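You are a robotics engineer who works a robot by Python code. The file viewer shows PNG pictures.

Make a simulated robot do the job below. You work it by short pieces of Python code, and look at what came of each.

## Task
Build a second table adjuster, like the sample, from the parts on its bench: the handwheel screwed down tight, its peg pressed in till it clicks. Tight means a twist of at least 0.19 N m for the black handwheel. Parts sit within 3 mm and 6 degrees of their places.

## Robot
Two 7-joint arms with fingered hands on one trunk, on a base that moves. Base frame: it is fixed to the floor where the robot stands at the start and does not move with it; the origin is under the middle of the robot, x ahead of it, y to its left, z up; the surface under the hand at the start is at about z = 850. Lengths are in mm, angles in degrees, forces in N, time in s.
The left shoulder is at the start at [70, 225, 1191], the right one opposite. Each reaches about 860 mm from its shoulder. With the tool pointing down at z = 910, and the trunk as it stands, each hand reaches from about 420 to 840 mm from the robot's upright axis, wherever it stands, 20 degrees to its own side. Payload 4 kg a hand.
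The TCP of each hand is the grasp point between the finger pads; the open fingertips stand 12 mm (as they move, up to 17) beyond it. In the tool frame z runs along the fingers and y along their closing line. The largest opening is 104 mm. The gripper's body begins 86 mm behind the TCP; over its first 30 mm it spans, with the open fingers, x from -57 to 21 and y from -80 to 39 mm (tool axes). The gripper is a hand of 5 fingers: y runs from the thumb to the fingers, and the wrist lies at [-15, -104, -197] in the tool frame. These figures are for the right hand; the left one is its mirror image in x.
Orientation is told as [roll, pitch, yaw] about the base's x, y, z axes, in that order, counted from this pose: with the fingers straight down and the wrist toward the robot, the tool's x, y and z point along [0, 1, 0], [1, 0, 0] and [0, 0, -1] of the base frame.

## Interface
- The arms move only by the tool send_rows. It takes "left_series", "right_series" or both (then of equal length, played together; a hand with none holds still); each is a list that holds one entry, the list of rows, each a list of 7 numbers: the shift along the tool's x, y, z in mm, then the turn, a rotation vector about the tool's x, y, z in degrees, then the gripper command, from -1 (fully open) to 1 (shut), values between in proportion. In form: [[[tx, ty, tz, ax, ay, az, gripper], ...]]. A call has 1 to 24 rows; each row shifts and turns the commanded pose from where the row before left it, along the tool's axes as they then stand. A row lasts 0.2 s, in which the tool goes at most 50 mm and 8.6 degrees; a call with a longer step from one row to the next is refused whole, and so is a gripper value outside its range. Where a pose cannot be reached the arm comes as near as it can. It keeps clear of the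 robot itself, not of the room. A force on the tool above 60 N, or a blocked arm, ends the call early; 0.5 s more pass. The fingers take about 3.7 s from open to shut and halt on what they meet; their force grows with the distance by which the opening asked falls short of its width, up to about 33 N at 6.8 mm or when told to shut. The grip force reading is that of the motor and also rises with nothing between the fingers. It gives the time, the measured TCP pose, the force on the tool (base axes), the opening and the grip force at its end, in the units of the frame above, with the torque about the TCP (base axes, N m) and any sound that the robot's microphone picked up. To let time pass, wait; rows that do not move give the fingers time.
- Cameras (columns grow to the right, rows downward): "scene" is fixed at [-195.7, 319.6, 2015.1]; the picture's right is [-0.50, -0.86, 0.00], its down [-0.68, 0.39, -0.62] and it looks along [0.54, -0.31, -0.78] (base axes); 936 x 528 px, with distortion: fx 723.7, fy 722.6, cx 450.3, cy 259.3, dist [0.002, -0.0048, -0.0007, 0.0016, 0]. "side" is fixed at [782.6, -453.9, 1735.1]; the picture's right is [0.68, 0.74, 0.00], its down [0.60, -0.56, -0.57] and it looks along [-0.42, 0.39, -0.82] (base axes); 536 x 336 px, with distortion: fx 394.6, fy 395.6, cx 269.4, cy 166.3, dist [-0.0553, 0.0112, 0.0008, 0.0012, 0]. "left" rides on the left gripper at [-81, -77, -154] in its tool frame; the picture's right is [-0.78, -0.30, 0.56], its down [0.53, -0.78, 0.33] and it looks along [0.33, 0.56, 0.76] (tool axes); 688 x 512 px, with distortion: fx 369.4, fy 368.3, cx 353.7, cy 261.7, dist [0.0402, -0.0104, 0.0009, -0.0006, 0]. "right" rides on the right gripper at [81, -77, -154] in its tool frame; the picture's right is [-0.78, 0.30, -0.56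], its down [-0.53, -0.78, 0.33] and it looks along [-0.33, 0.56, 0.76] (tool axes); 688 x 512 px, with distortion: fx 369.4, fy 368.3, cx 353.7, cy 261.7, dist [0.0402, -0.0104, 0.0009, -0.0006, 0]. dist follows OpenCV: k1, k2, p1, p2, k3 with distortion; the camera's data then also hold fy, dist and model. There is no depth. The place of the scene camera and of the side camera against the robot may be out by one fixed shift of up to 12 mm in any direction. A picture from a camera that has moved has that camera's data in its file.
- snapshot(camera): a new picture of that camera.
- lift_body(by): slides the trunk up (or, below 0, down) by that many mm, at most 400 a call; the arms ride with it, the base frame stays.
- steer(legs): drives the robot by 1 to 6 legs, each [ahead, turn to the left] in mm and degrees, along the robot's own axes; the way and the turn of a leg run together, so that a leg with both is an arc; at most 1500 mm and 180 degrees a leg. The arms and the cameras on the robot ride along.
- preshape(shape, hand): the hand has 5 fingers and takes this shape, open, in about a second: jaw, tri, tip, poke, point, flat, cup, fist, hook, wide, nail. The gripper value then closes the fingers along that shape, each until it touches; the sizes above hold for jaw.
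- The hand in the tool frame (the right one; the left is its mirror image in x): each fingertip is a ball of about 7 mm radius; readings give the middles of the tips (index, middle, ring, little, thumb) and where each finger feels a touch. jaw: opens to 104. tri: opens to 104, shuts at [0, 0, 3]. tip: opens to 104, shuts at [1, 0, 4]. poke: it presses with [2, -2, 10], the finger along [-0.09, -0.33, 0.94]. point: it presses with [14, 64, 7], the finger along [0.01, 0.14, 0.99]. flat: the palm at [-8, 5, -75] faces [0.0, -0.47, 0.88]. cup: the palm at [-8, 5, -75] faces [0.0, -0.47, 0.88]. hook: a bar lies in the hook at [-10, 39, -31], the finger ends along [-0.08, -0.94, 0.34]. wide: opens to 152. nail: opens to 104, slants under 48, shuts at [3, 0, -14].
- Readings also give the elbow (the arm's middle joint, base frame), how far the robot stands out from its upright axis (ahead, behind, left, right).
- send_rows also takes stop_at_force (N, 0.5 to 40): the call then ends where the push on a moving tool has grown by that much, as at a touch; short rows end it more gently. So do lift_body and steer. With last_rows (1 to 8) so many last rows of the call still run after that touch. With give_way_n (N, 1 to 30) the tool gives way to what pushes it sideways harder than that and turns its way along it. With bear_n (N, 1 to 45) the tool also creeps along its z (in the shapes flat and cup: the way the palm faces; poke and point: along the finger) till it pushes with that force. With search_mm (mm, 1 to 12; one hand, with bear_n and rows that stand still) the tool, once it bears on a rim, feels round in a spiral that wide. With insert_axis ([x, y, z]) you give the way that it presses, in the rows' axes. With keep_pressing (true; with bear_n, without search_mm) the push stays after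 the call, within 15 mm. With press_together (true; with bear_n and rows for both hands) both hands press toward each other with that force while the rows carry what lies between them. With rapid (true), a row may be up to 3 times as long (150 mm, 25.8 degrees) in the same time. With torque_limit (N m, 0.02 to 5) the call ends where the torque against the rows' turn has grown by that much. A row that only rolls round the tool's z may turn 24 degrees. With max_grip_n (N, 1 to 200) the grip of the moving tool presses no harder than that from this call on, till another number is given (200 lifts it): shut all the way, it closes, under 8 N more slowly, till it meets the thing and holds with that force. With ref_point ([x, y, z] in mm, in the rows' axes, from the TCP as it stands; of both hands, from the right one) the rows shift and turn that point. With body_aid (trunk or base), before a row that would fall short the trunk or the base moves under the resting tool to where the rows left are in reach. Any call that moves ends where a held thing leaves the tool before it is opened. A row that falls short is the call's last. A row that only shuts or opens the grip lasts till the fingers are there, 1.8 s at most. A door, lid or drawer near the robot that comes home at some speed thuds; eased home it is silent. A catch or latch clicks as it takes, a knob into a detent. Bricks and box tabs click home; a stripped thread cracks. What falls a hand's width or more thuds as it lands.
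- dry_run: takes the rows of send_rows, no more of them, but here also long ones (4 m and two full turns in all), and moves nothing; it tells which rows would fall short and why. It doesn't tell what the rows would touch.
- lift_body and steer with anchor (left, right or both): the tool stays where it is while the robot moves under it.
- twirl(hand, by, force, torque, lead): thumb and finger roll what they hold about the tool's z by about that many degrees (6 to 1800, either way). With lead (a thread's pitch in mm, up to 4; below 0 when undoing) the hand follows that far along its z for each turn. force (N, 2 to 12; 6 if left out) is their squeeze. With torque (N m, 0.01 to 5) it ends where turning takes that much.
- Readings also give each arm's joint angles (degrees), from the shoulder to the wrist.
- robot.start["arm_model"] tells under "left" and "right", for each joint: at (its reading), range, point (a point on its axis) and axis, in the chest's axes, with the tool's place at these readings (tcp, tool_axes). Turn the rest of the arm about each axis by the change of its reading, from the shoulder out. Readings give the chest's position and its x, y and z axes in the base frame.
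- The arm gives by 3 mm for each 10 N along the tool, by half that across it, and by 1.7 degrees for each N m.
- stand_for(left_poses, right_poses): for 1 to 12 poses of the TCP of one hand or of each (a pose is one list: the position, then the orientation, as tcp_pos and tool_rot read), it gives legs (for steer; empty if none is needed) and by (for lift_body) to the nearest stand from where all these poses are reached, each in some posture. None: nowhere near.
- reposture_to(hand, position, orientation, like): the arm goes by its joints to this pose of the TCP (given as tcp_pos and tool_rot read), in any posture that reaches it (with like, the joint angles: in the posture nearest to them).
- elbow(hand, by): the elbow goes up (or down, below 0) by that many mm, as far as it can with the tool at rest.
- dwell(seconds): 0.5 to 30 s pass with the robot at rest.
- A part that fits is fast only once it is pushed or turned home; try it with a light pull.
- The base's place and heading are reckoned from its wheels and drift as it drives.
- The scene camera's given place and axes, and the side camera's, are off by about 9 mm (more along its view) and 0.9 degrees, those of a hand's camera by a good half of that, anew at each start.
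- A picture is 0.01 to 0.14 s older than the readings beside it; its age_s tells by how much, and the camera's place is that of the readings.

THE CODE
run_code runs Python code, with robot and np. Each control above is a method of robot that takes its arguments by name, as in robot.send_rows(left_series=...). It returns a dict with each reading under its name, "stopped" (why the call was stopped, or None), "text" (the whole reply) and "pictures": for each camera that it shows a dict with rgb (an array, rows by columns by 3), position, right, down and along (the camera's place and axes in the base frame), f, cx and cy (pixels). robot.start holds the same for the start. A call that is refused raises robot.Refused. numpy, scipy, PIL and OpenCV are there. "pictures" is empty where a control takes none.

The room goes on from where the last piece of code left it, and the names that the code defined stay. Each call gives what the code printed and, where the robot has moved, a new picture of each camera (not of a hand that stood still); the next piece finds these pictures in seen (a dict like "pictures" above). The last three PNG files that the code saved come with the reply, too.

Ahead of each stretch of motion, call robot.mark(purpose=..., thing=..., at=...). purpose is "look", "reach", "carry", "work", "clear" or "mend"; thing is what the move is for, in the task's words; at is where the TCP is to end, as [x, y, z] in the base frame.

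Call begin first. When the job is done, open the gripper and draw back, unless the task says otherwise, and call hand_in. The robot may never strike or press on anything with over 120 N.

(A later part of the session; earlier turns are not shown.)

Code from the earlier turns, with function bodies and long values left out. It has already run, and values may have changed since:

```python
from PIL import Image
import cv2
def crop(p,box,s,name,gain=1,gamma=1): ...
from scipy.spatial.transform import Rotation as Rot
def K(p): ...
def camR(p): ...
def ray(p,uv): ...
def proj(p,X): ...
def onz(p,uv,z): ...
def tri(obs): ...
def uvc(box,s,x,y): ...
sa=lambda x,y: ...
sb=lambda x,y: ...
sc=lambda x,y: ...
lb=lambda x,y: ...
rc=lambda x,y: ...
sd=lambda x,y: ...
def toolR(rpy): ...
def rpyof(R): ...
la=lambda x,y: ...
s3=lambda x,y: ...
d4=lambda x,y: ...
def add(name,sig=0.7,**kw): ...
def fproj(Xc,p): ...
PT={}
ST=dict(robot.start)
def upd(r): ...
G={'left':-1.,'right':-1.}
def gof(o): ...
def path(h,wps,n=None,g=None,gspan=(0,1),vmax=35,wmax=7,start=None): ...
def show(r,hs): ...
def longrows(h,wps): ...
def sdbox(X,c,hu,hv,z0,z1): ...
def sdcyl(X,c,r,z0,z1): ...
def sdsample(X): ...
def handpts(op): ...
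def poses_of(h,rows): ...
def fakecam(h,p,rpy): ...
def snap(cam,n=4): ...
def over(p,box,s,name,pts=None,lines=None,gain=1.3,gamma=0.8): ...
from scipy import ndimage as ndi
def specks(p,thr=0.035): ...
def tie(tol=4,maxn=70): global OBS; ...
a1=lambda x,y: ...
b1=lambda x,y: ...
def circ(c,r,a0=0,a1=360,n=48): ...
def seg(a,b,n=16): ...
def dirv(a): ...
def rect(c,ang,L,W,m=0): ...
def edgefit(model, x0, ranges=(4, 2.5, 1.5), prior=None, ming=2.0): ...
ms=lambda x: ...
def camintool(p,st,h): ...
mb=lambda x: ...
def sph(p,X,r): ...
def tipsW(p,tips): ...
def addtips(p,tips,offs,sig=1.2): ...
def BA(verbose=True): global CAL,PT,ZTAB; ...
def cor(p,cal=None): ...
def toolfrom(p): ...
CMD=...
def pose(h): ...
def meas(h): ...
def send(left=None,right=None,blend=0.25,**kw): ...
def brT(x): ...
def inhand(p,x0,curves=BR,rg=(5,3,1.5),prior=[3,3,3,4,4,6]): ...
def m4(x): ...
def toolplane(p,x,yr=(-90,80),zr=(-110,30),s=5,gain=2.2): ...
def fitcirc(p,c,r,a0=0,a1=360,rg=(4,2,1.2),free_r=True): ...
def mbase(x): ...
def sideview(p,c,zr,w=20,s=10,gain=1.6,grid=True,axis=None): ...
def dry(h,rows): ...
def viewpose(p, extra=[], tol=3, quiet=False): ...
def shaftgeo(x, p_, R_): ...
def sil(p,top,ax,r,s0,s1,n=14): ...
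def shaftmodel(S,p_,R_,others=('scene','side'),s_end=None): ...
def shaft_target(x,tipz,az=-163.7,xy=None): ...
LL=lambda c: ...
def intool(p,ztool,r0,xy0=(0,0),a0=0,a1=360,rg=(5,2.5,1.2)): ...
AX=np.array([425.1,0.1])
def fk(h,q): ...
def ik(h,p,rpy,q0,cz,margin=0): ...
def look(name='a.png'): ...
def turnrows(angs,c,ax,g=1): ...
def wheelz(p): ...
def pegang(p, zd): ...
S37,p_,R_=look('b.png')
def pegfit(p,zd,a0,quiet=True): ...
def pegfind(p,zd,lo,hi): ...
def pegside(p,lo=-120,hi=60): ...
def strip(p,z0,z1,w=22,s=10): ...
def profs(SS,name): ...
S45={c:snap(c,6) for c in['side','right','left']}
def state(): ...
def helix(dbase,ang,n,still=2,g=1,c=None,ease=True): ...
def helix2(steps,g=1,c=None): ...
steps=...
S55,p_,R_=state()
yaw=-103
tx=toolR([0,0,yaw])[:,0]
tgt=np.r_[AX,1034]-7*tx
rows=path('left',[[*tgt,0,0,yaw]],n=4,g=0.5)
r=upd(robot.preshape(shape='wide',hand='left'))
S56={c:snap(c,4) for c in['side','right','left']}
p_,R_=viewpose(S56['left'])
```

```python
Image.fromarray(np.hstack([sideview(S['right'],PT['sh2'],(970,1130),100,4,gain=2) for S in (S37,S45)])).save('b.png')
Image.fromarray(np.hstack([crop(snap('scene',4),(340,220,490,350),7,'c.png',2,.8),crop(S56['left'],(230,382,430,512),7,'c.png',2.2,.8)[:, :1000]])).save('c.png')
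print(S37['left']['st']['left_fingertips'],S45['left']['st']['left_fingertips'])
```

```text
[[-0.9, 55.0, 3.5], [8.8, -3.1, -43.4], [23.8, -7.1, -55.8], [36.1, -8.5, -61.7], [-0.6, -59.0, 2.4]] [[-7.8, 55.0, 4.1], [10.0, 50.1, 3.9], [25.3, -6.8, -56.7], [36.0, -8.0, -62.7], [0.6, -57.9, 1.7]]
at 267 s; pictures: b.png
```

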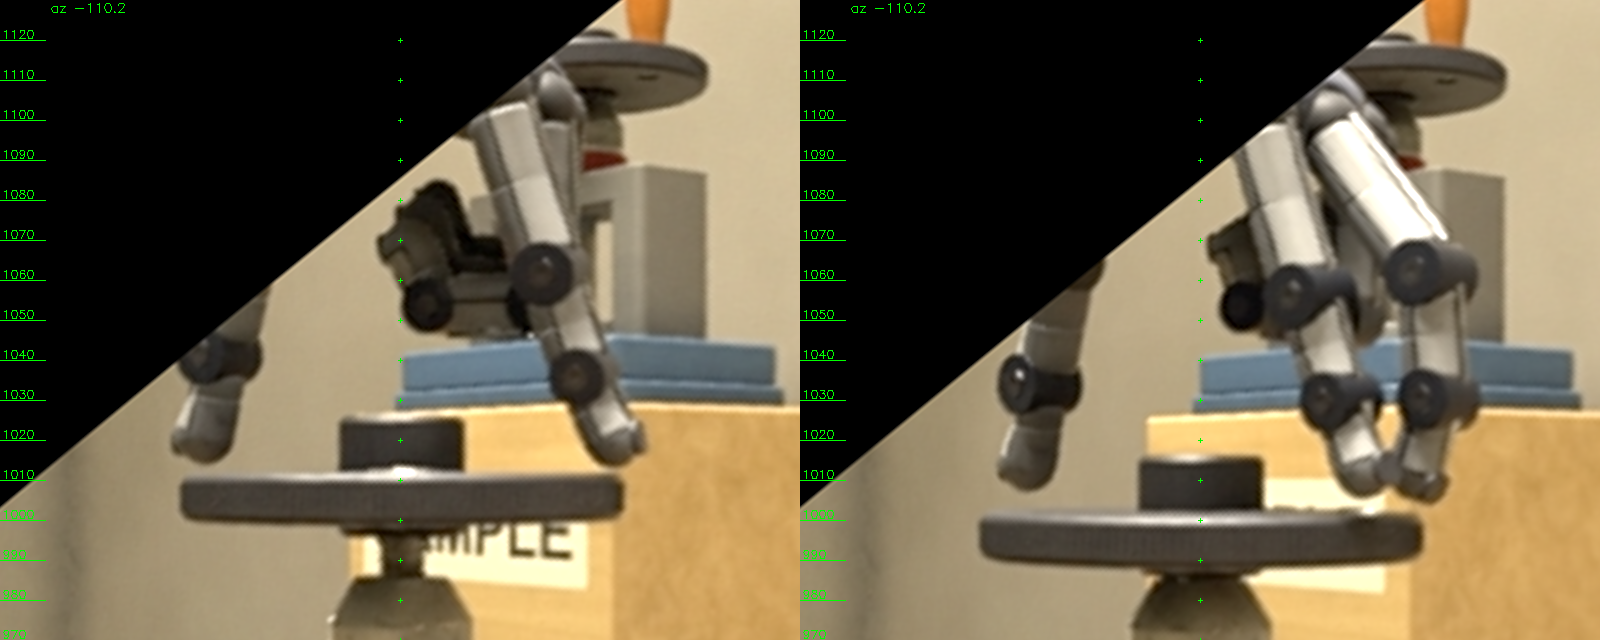

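```python
robot.mark(purpose="mend",thing="black handwheel, by its rim",at=[418,2,994])
CMD['left']=(p_,rpyof(R_))
tgt=np.r_[AX,994]-7.5*tx
rows=path('left',[[*tgt,0,0,yaw]],n=6,g=-0.8,gspan=(0.3,1))
rows+=[[0,0,0,0,0,0,1.]]+[[0,0,0,0,0,0,1.]]*2
r=send(left=rows,max_grip_n=20,blend=0)
def state2(name='b.png'):
    S={c:snap(c,4) for c in['side','right','left']}; p,R=viewpose(S['left'])
    try: pf=pegfind(S['left'],1002,-180,180)[1:]
    except Exception as e: pf=None
    print('peg',pf,pegside(S['side'],-130,40),'wheelz',wheelz(S['right']), 'tips',ST['left_fingertips'])
    Image.fromarray(sideview(S['right'],PT['sh2'],(860,1060),90,5,gain=2)).save(name); return S,p,R
S57,p_,R_=state2()
```

```text
left meas-cmd [-1.09  0.41  1.9 ] [-0.3 -0.2 -0.1]
t 270.8 stopped: None
left tcp_pos=[416.7, 2.2, 995.9] tool_rot=[-0.3, -0.2, -103.1] force=[0.7, 1.2, 4.9] ft_torque=[0.09, -0.02, -0.11] opening=97.6 gripper_force=18.7 joint angles=[95.0, 31.9, -75.7, 104.9, 116.6, -72.4, -28.8]
  | left_mean force: [0.03, 0.81, 4.49]
  | left_touch: [[-6.3, 52.7, -7.0], [10.6, 54.6, 4.0], [25.8, 50.8, 0.2], -, [0.0, -53.8, -6.5]]
  | right_mean force: [0.01, -0.09, -0.13]
  | left joints allow a turn about the tool's z of: [140.0, -210.0]
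view 4 [ 1.12  0.48 -0.98 -0.08  0.09 -0.01] tool [416.92   2.47 995.35] [  -0.24   -0.17 -103.2 ]
fit [432.5  -40.73   4.55] mad 0.03 n 51
peg (np.float64(-79.72167325722346), np.float64(41.49627917145227)) (np.float64(-128.75), 76) wheelz [989.38 989.38 947.75] tips [[-6.6, 59.8, 2.6], [11.5, 59.2, 5.1], [27.6, 55.8, 0.4], [43.5, 51.8, -15.9], [-0.3, -60.8, 1.4]]
at 271 s; pictures: scene, left, side, b.png
```

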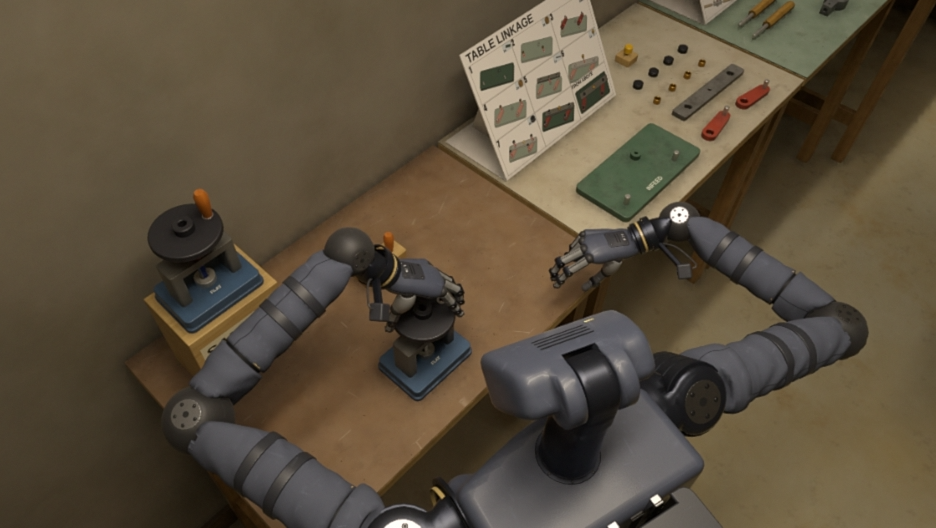

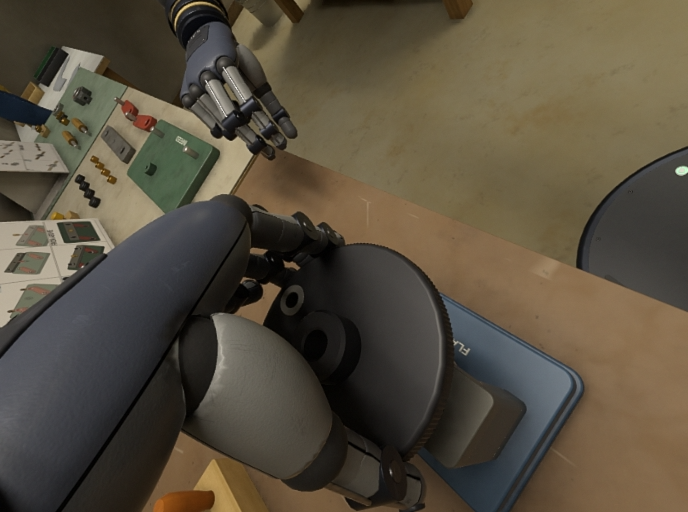

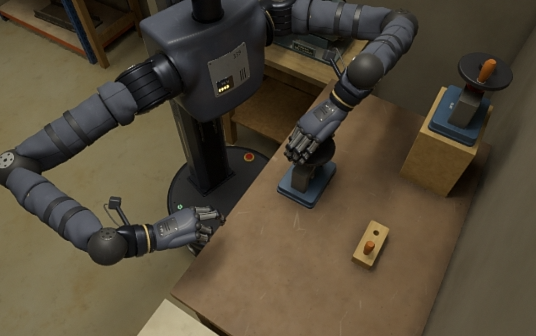

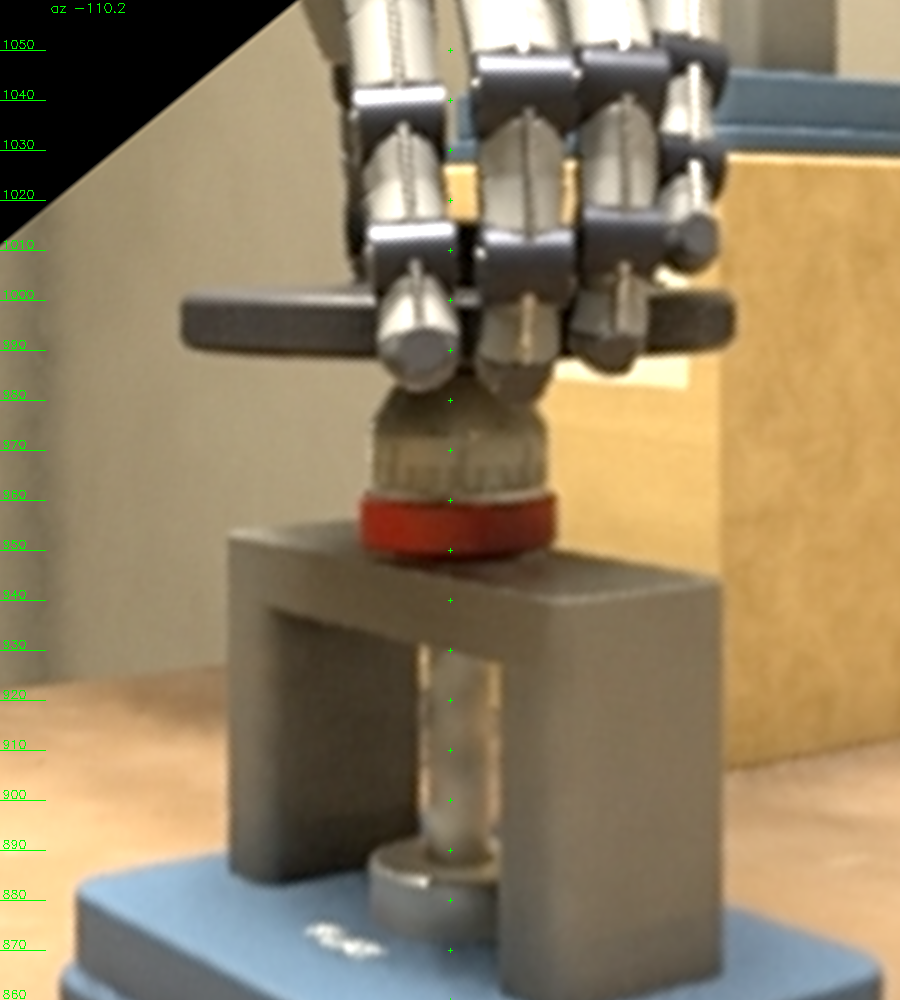

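```python
robot.mark(purpose="work",thing="black handwheel",at=[415,2,995])
u16=dirv(16.3)
def taxis():
    F=np.array(ST.get('left_mean force',ST['left_force']) if 'left_mean force' in r else ST['left_force']); rr=(p_[:2]-AX)/1000
    return round(ST['left_ft_torque'][2]+rr[0]*F[1]-rr[1]*F[0],3)
steps=[(*(-k*u16),a) for k,a in((1.5,.3),(2.5,.4),(2,.8),(.5,2.5),(0,2.0),(0,0),(0,0))]
r=send(left=helix2(steps),max_grip_n=28,torque_limit=0.52)
S58,p_,R_=state2(); print('T about axis',taxis())
```

```text
left meas-cmd [2.05 2.02 3.53] [ 0.02 -0.42  0.9 ]
t 273.1 stopped: None
left tcp_pos=[413.9, 2.8, 997.5] tool_rot=[0.0, -0.4, -108.1] force=[6.8, 2.3, 4.9] ft_torque=[0.1, -0.03, 0.3] opening=97.9 gripper_force=27.3 joint angles=[94.2, 30.9, -74.7, 103.7, 118.2, -74.8, -33.6]
  | left_mean force: [7.1, 3.91, 5.04]
  | left_touch: [[-5.0, 51.8, -6.8], [11.8, 54.7, 3.6], [27.0, 50.9, 0.7], -, [1.6, -54.7, -7.0]]
  | right_mean force: [0.04, 0.18, -0.09]
  | left joints allow a turn about the tool's z of: [140.0, -220.0]
view 6 [ 0.31 -0.26 -0.   -0.04  0.04 -0.06] tool [415.39   3.26 995.71] [   0.09   -0.12 -108.11]
fit [428.52 -41.32   4.56] mad 0.09 n 51
peg (np.float64(-85.27786672971848), np.float64(41.56278512245556)) (np.float64(-84.25), 69) wheelz [988.   988.38 946.12] tips [[-6.1, 59.7, 3.3], [11.5, 59.2, 5.1], [27.9, 56.1, 1.0], [43.5, 51.8, -15.9], [1.8, -61.5, 1.4]]
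T about axis 0.24
at 273 s; pictures: scene, left, side, b.png
```

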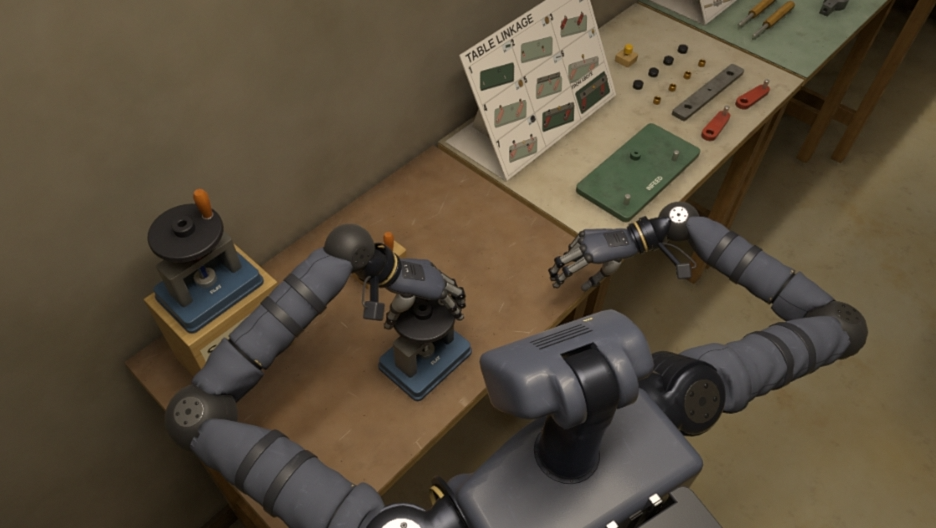

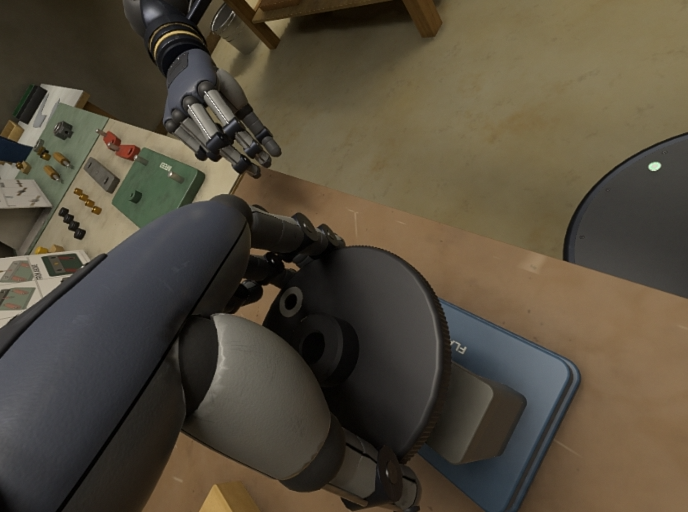

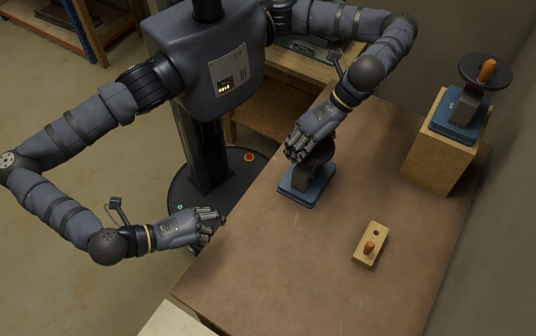

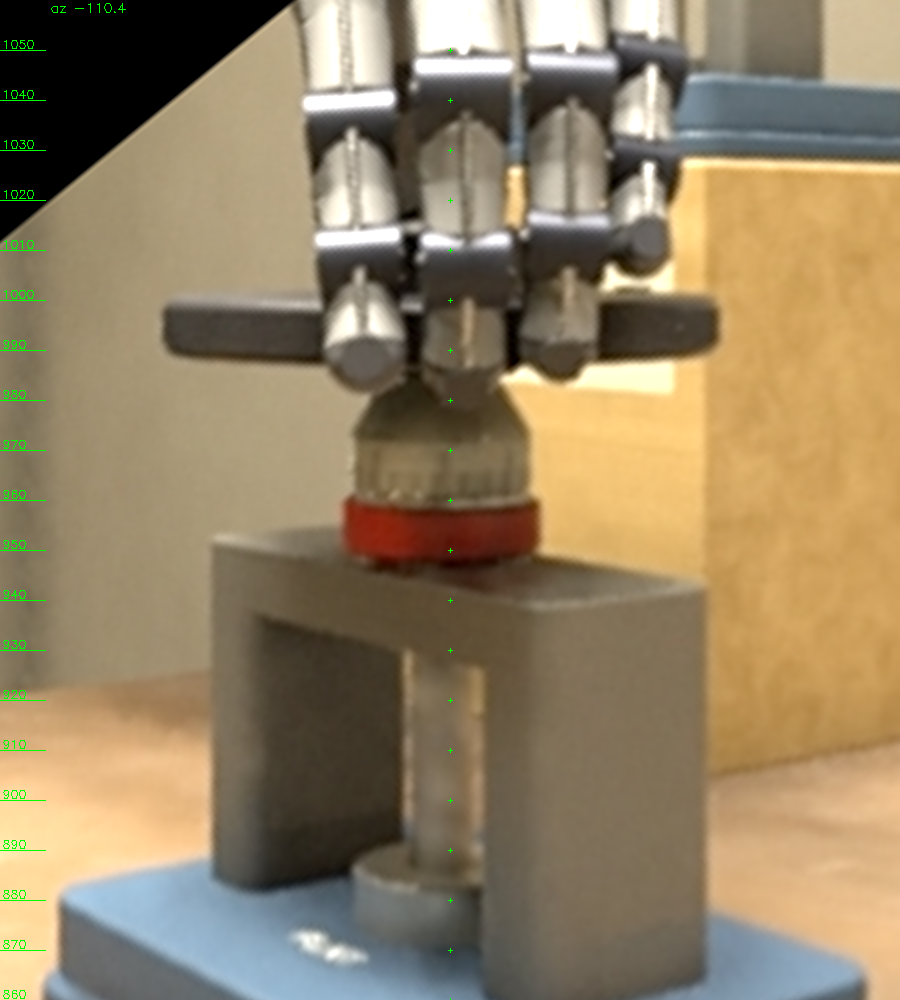

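```python
robot.mark(purpose="work",thing="black handwheel",at=[414,3,995])
dd=dirv(8)
steps=[(*(-k*dd),a) for k,a in((1.8,0),(2.0,.3),(.4,3.2),(0,3.0),(0,0),(0,0))]
r=send(left=helix2(steps),max_grip_n=28,torque_limit=0.13)
S59,p_,R_=state2(); print('T about axis',taxis())
d=np.abs(S59['right']['f32']-S57['right']['f32']).mean(2)
Image.fromarray(np.hstack([S59['right']['rgb'],np.repeat(np.clip(d*6,0,255).astype(np.uint8)[...,None],3,2)])).save('c.png')
```

```text
left meas-cmd [4.07 0.87 3.44] [ 0.12 -0.01  0.57]
t 274.8 stopped: None
left tcp_pos=[412.7, 2.7, 998.3] tool_rot=[0.1, -0.1, -114.7] force=[11.1, 4.4, 7.0] ft_torque=[0.04, -0.01, 0.14] opening=103.8 gripper_force=27.8 joint angles=[94.0, 29.4, -74.3, 101.4, 120.9, -77.9, -40.2]
  | left_mean force: [11.37, 4.2, 6.94]
  | left_touch: [[-3.6, 50.9, -5.3], [11.9, 52.6, 5.0], [26.5, 50.8, 1.0], -, [-0.3, -55.7, -6.0]]
  | right_mean force: [-0.4, -0.01, -0.21]
  | left joints allow a turn about the tool's z of: [130.0, -230.0]
view 5 [ 0.03  0.13  0.58  0.    0.02 -0.03] tool [413.97   3.65 997.12] [   0.2    -0.02 -114.67]
fit [424.69 -42.03   4.51] mad 0.1 n 51
peg (np.float64(-90.56317801239898), np.float64(42.12763421904756)) (np.float64(-130.0), 64) wheelz [989.   989.88 942.12] tips [[-3.9, 58.8, 2.7], [10.7, 58.2, 4.6], [27.7, 55.5, 1.1], [43.5, 51.8, -15.9], [0.7, -62.0, 0.0]]
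T about axis 0.053
at 275 s; pictures: scene, left, side, b.png, c.png
```

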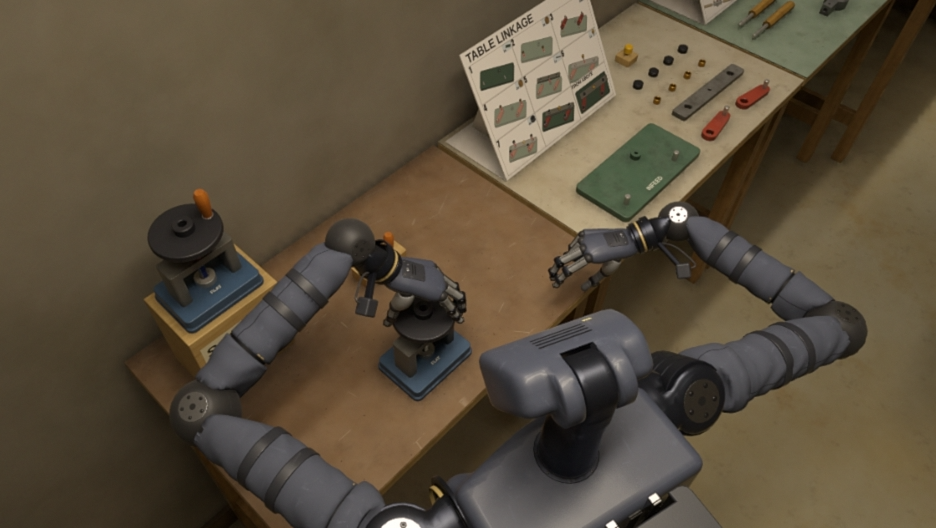

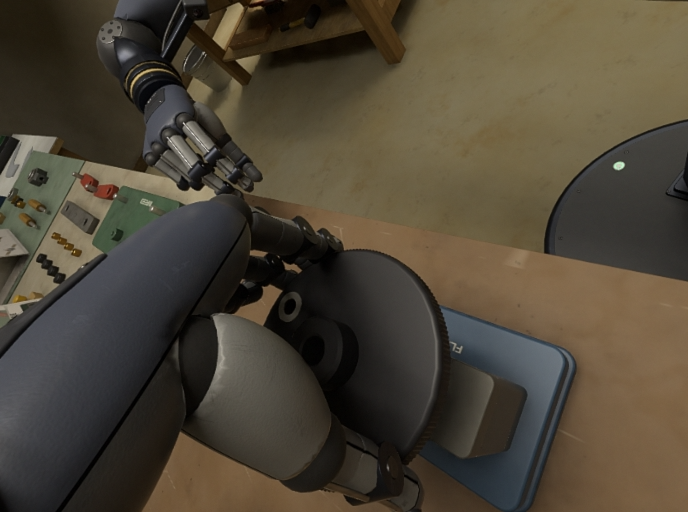

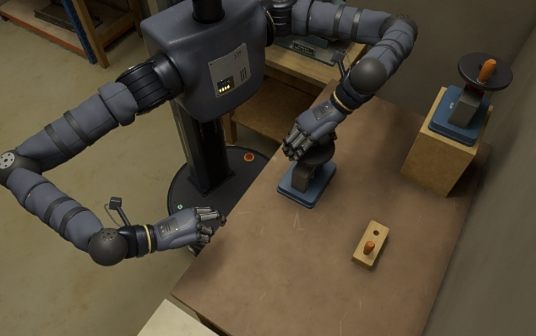

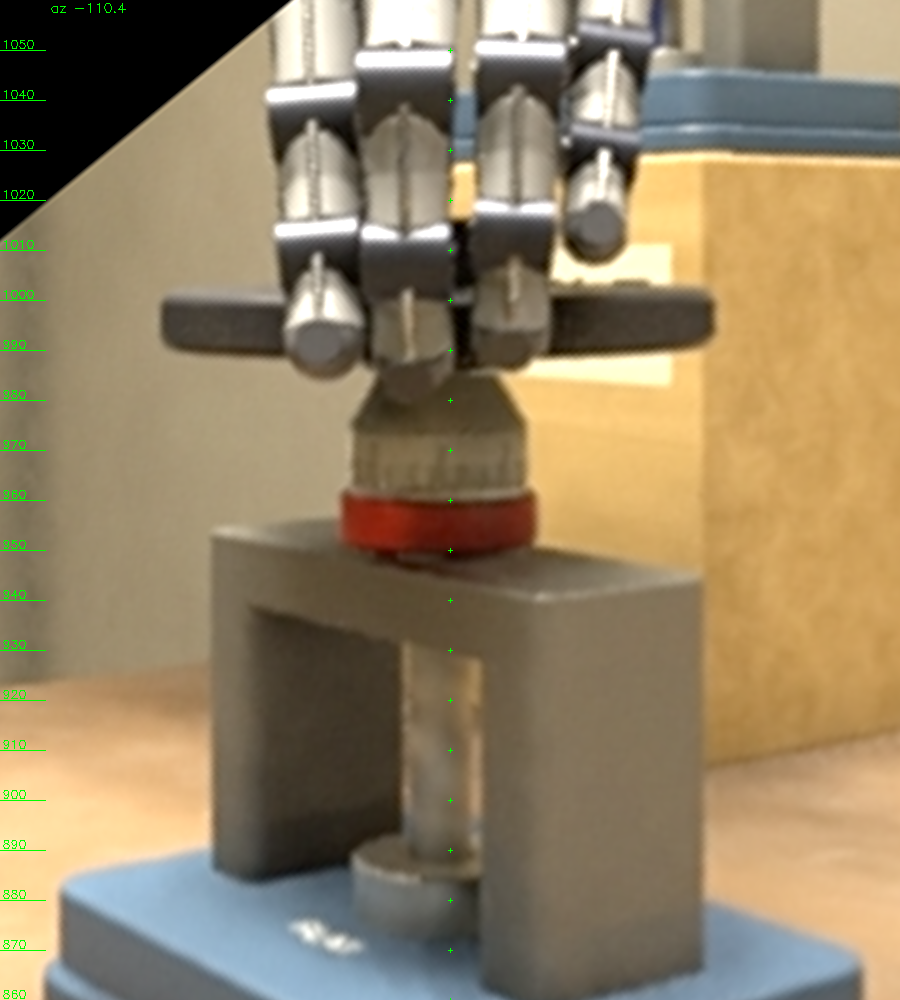

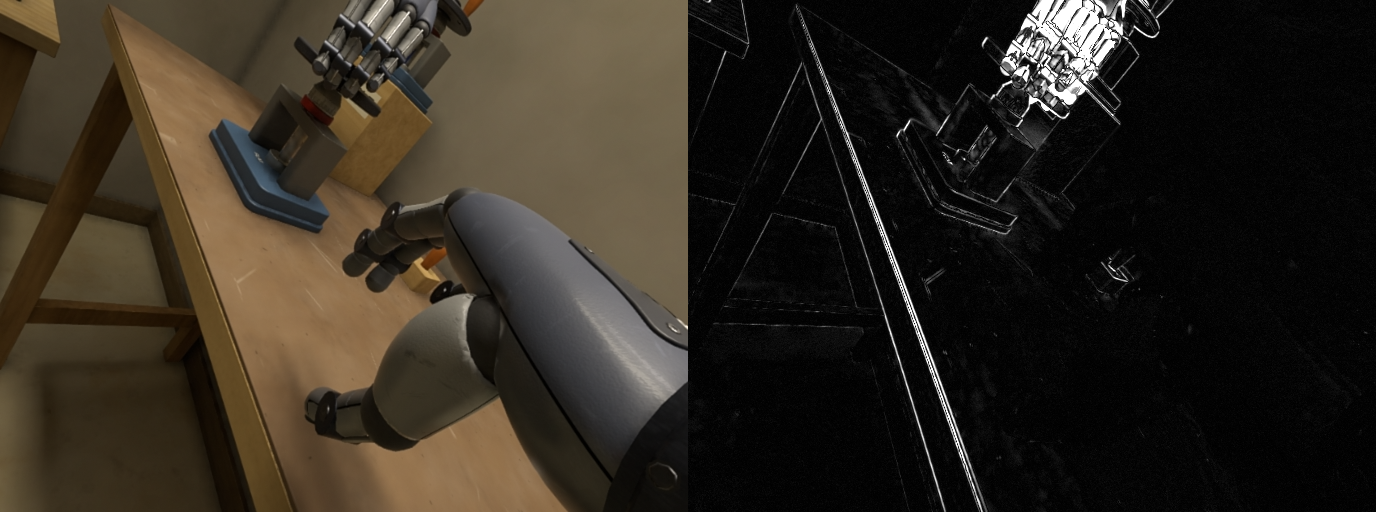

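```python
robot.mark(purpose="mend",thing="spindle under the black handwheel",at=[417,3,1002])
dd=dirv(17)*10
r=send(left=helix([dd[0],dd[1],13],0,7),max_grip_n=200)
S60,p_,R_=state2(); print('T about axis',taxis())
```

```text
left meas-cmd [-4.08 -1.79 -5.29] [-0.51  0.2  -0.47]
t 276.9 stopped: None
left tcp_pos=[415.2, 3.1, 1003.4] tool_rot=[-0.5, 0.1, -115.6] force=[-4.2, -0.8, -9.7] ft_torque=[0.21, 0.04, 0.07] opening=96.0 gripper_force=33.2 joint angles=[94.4, 28.5, -73.9, 99.4, 121.9, -79.8, -41.2]
  | left_mean force: [-3.73, 0.76, -9.78]
  | left_touch: [[-6.1, 50.6, -0.2], [11.3, 54.1, 4.4], [26.0, 51.7, 0.9], -, [-0.6, -54.9, 0.0]]
  | right_mean force: [0.05, -0.3, 0.28]
  | left joints allow a turn about the tool's z of: [130.0, -230.0]
view 5 [ 0.73 -0.01 -0.09  0.    0.06  0.02] tool [ 416.22    3.98 1003.12] [  -0.43    0.25 -115.58]
fit [425.39 -41.62   4.55] mad 0.1 n 51
peg (np.float64(-89.60152458970258), np.float64(41.71768170481338)) (np.float64(-96.25), 51) wheelz [989.5  989.62 941.25] tips [[-7.8, 56.8, 2.6], [9.7, 58.1, 5.0], [27.7, 55.5, 1.1], [43.5, 51.8, -15.9], [-2.3, -59.2, 0.9]]
T about axis 0.078
at 277 s; pictures: scene, left, side, b.png
```

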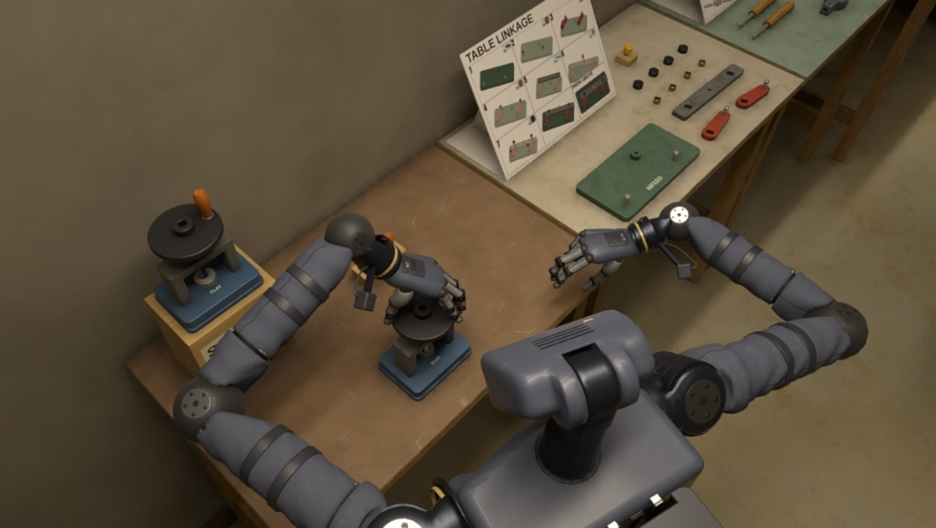

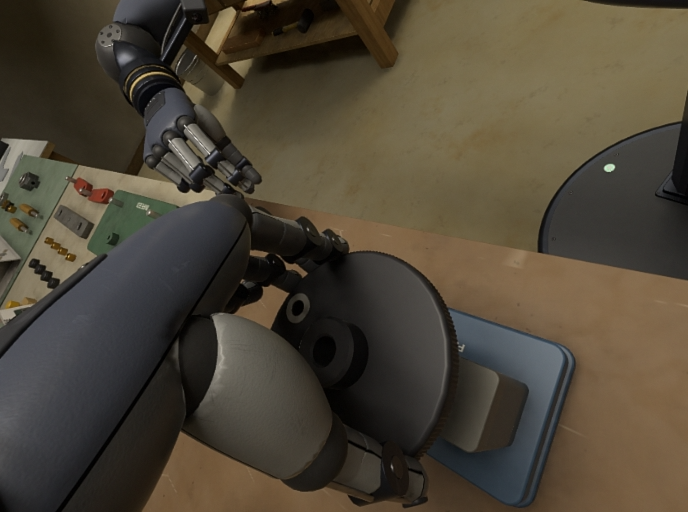

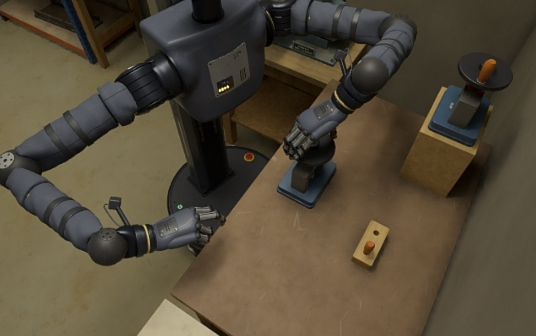

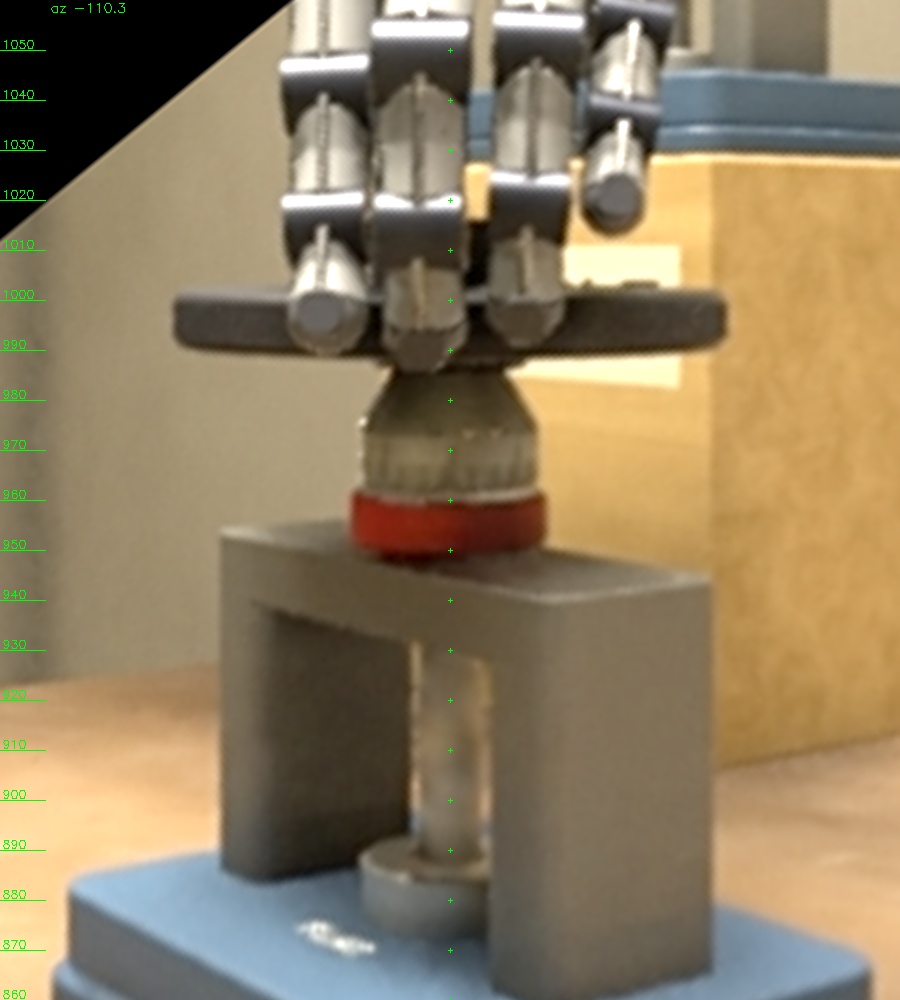

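```python
robot.mark(purpose="mend",thing="spindle under the black handwheel",at=[416,-3,1003])
steps=[(-.8,0,-.4,-.3),(-.8,0,-.4,-.7),(-.3,0,-.2,-1.2),(0,0,0,-1.6),(0,0,0,-2)]+[(0,0,0.02,-2.4)]*9
r=send(left=helix2(steps))
S61,p_,R_=state2(); print('T about axis',taxis())
```

```text
left meas-cmd [-0.2  -1.4  -2.37] [-0.21  0.16 -0.25]
t 280.2 stopped: None
left tcp_pos=[415.4, -1.5, 1004.2] tool_rot=[-0.5, 0.0, -88.1] force=[-1.0, -2.4, -5.6] ft_torque=[0.14, 0.06, -0.03] opening=96.5 gripper_force=33.1 joint angles=[99.3, 34.5, -78.3, 110.7, 110.2, -66.4, -10.0]
  | left_touch: [[-5.1, 51.1, 1.2], [11.1, 52.6, 4.9], [25.4, 50.9, 0.7], -, [-2.1, -55.2, 0.7]]
  | left joints allow a turn about the tool's z of: [160.0, -200.0]
view 10 [-0.02  0.83 -0.15 -0.05  0.04  0.04] tool [ 414.     -0.95 1003.87] [ -0.34  -0.   -88.15]
fit [444.21 -36.59   4.61] mad 0.1 n 51
peg (np.float64(-62.484885989664875), np.float64(41.37313860775621)) (np.float64(-126.75), 85) wheelz [989.88 990.38 947.62] tips [[-4.5, 55.7, 3.2], [10.6, 56.4, 4.5], [27.7, 55.5, 1.1], [43.5, 51.8, -15.9], [-2.3, -59.2, 0.9]]
T about axis -0.004
at 280 s; pictures: scene, left, side, b.png
```

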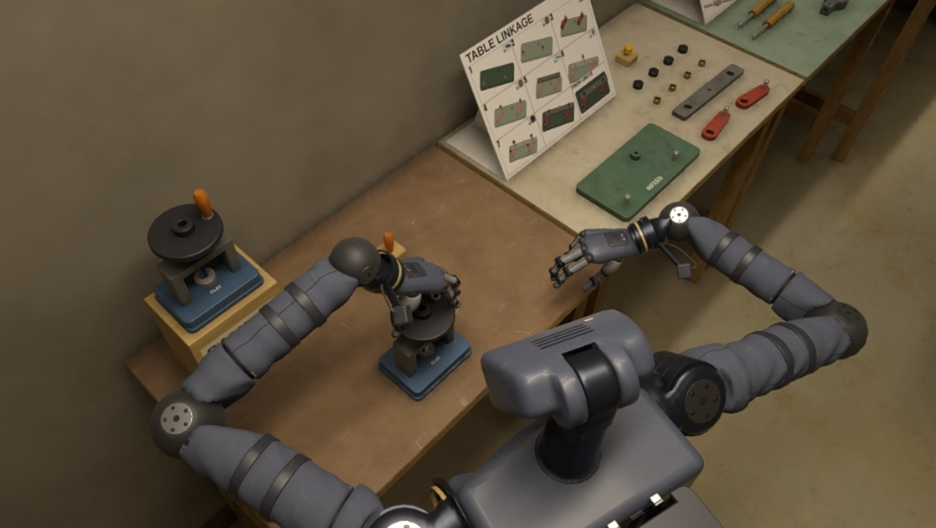

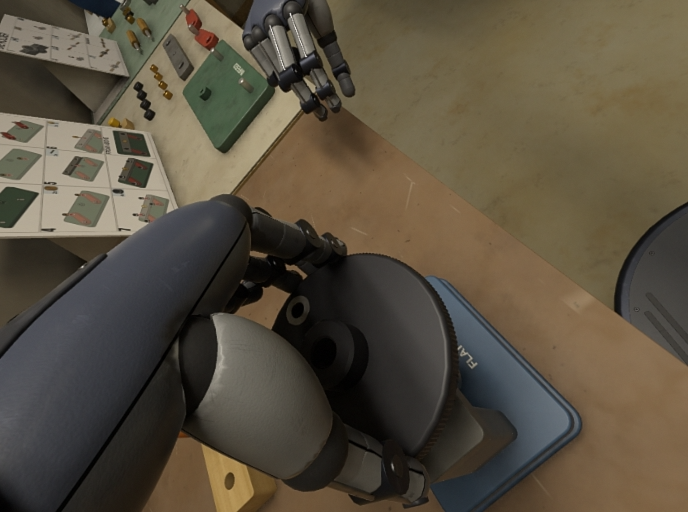

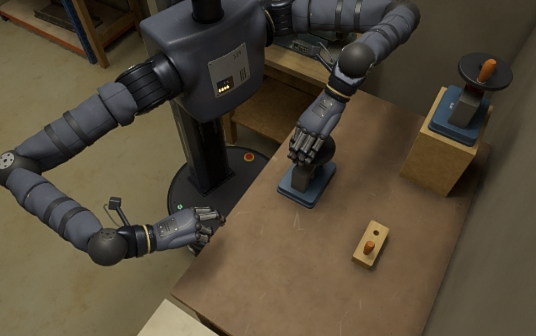

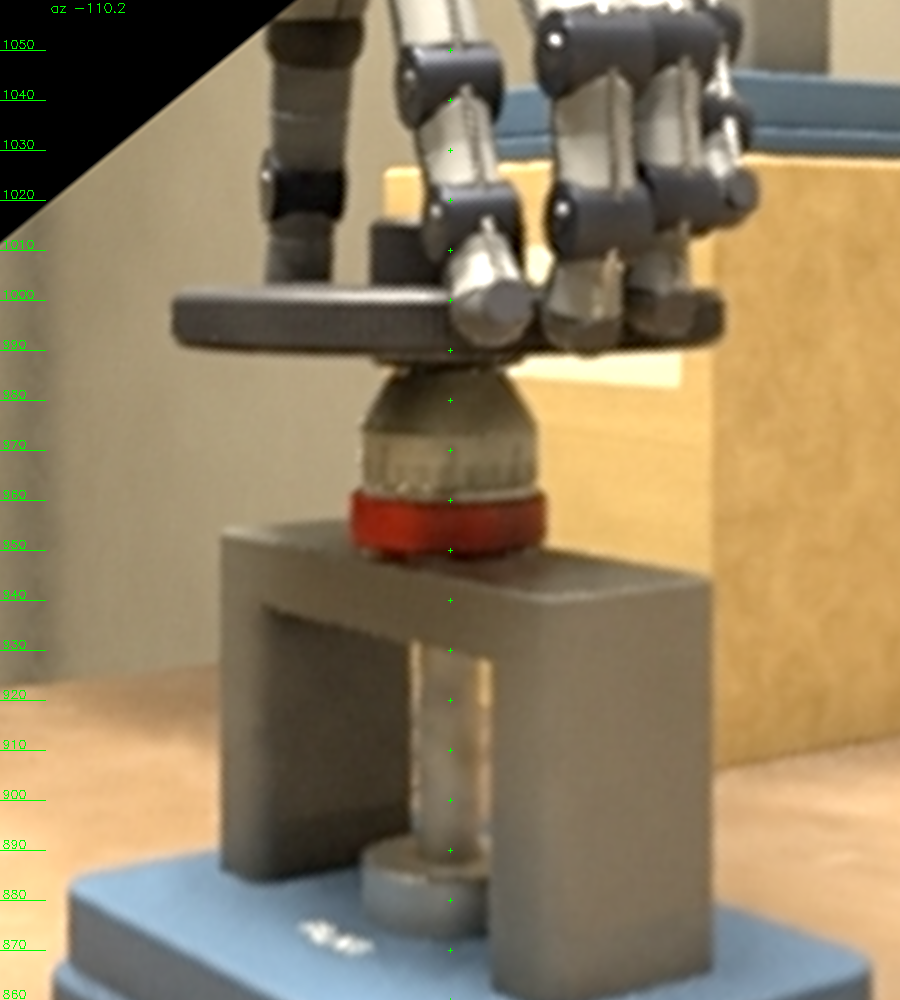

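```python
def rect_img(p,zr,w,s=8):
    q=cor(p); c=PT['sh2']; d=c-q['position']; d[2]=0; d/=np.linalg.norm(d); e=np.cross(d,[0,0,1])
    U,Z=np.meshgrid(np.arange(-w,w,1/s),np.arange(zr[1],zr[0],-1/s)); X=c+U.reshape(-1,1)*e; X[:,2]=Z.ravel()
    uv=fproj((X-q['position'])@camR(q),q).astype(np.float32)
    return cv2.remap(p['f32'].astype(np.float32),uv[:,0].reshape(U.shape),uv[:,1].reshape(U.shape),cv2.INTER_CUBIC)
def edges(p):
    s=8;A=rect_img(p,(860,1040),70,s); 
    def ez(u0,u1,z0,z1,f,sg):
        pr=ndi.gaussian_filter1d(f(A[:,int((u0+70)*s):int((u1+70)*s)]).mean(1),4,order=1)*sg; a,b=int((1040-z1)*s),int((1040-z0)*s); k=a+pr[a:b].argmax(); k=k+.5*(pr[k-1]-pr[k+1])/(pr[k-1]-2*pr[k]+pr[k+1]); return 1040-k/s
    g=lambda a:a[...,1]
    return np.array([ez(-52,-42,985,994,g,1),ez(-52,-42,998,1007,g,-1),ez(40,50,985,994,g,1),ez(-8,8,956,964,g,-1)])
for k in ['S48','S50','S52','S53','S54','S55','S56','S57','S58','S59','S60','S61']:
    e=edges(globals()[k]['right']); print(k,e,e[:3]-e[3])
profs([(k,globals()[k]) for k in ['S42','S46','S56','S60','S61']],'b.png')
```

```text
S48 [ 989.45 1000.06  989.12  959.7 ] [29.74 40.35 29.42]
S50 [989.32 999.88 989.05 959.75] [29.57 40.13 29.29]
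S52 [ 989.36 1000.03  989.82  959.83] [29.54 40.2  29.99]
S53 [ 990.51 1001.09  990.    960.87] [29.64 40.22 29.13]
S54 [ 989.64 1000.13  988.78  959.52] [30.12 40.62 29.26]
S55 [ 989.64 1000.16  989.13  959.69] [29.95 40.47 29.44]
S56 [ 989.57 1000.08  989.02  959.56] [30.   40.52 29.46]
S57 [989.51 999.99 989.01 959.64] [29.87 40.35 29.37]
S58 [987.99 998.66 988.17 958.44] [29.55 40.21 29.73]
S59 [989.04 999.74 989.73 960.01] [29.03 39.73 29.72]
S60 [ 989.62 1000.21  989.3   959.61] [30.01 40.6  29.69]
S61 [ 989.88 1000.52  989.93  959.84] [30.04 40.69 30.1 ]
at 280 s; pictures: b.png
```

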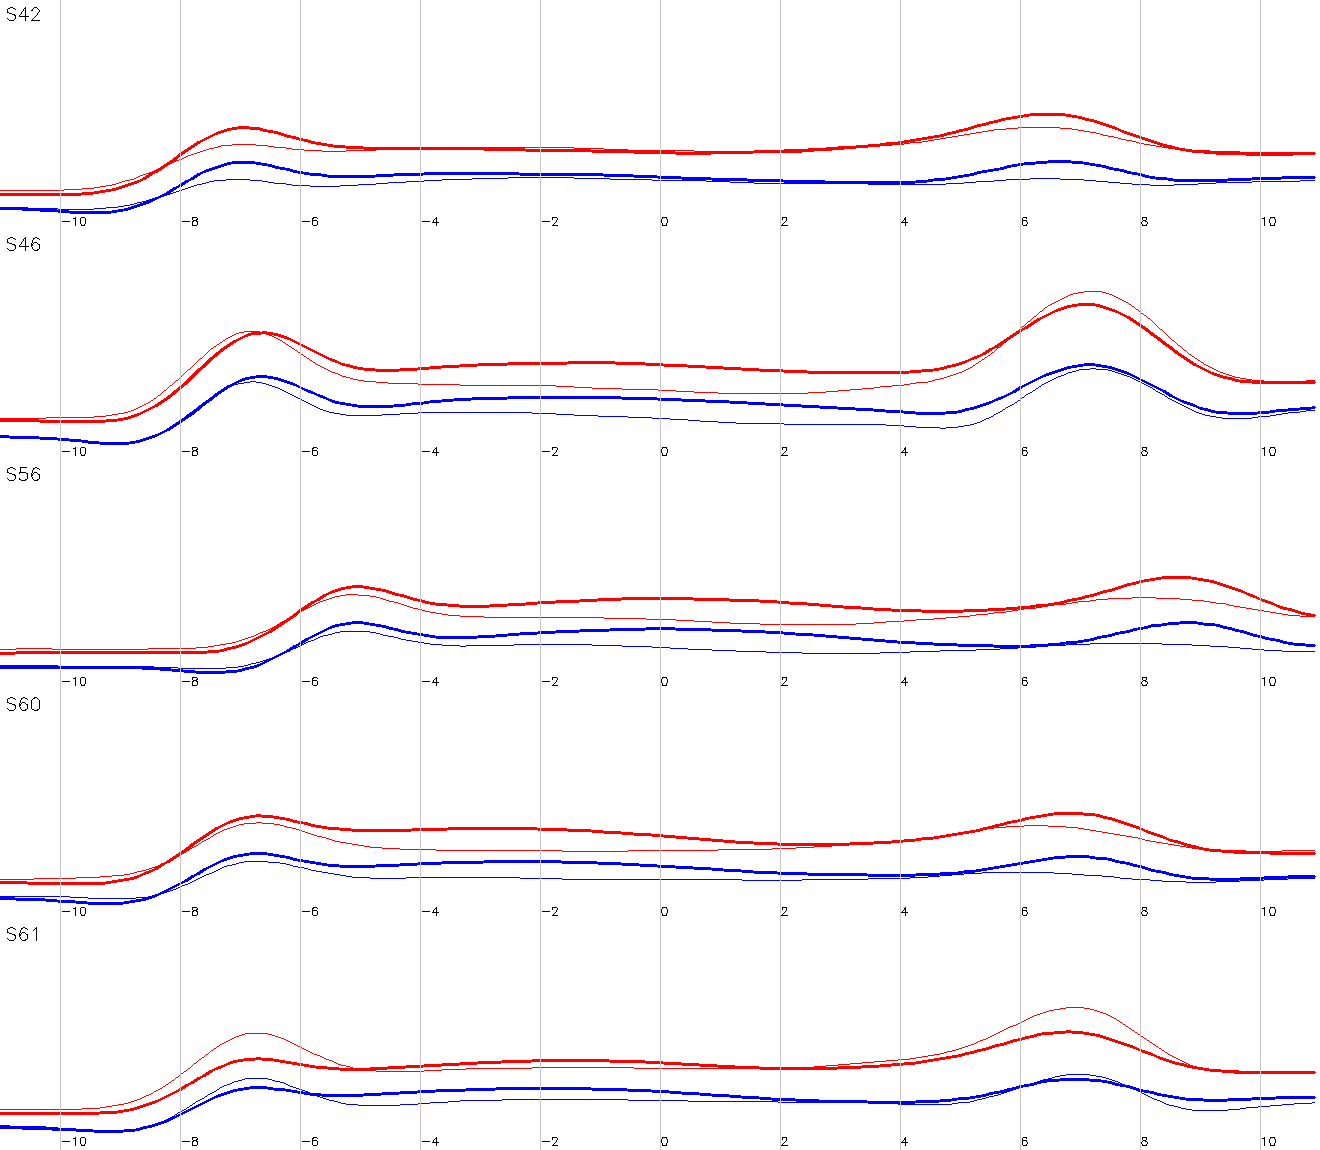

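```python
robot.mark(purpose="mend",thing="spindle under the black handwheel",at=[417,-7,1003])
steps=[(0,-.5,-.1,-1.2),(0,-.5,-.1,-2)]+[(0,0,-.03,-2.8)]*13
r=send(left=helix2(steps))
S62,p_,R_=state2(); print('T about axis',taxis()); e=edges(S62['right']); print(e[:3]-e[3])
```

```text
left meas-cmd [-1.3   0.07 -0.9 ] [-0.29 -0.11 -0.19]
t 283.5 stopped: None
left tcp_pos=[417.5, -8.2, 1004.5] tool_rot=[-0.7, -0.2, -48.5] force=[1.1, -0.3, -3.1] ft_torque=[0.07, 0.18, -0.02] opening=96.5 gripper_force=33.0 joint angles=[110.3, 33.5, -87.2, 121.9, 86.4, -64.9, 46.3]
  | left_touch: [[-4.4, 49.3, 1.2], [11.4, 52.6, 5.2], [26.0, 50.9, 1.9], -, [1.7, -56.0, 0.6]]
  | left joints allow a turn about the tool's z of: [200.0, -160.0]
view 36 [-0.45  0.22  0.61  0.01 -0.1   0.01] tool [ 416.94   -8.59 1004.28] [ -0.58  -0.07 -48.47]
fit [463.73 -17.1    4.56] mad 0.1 n 51
peg (np.float64(-23.994583344414878), np.float64(42.28637355259962)) (np.float64(-87.5), 76) wheelz [989.88 990.25 947.75] tips [[-6.1, 56.2, 3.6], [10.6, 56.4, 4.5], [26.7, 55.0, 1.5], [43.5, 51.8, -15.9], [1.2, -60.0, 1.6]]
T about axis -0.008
[30.1  40.85 30.08]
at 284 s; pictures: scene, left, side, b.png
```

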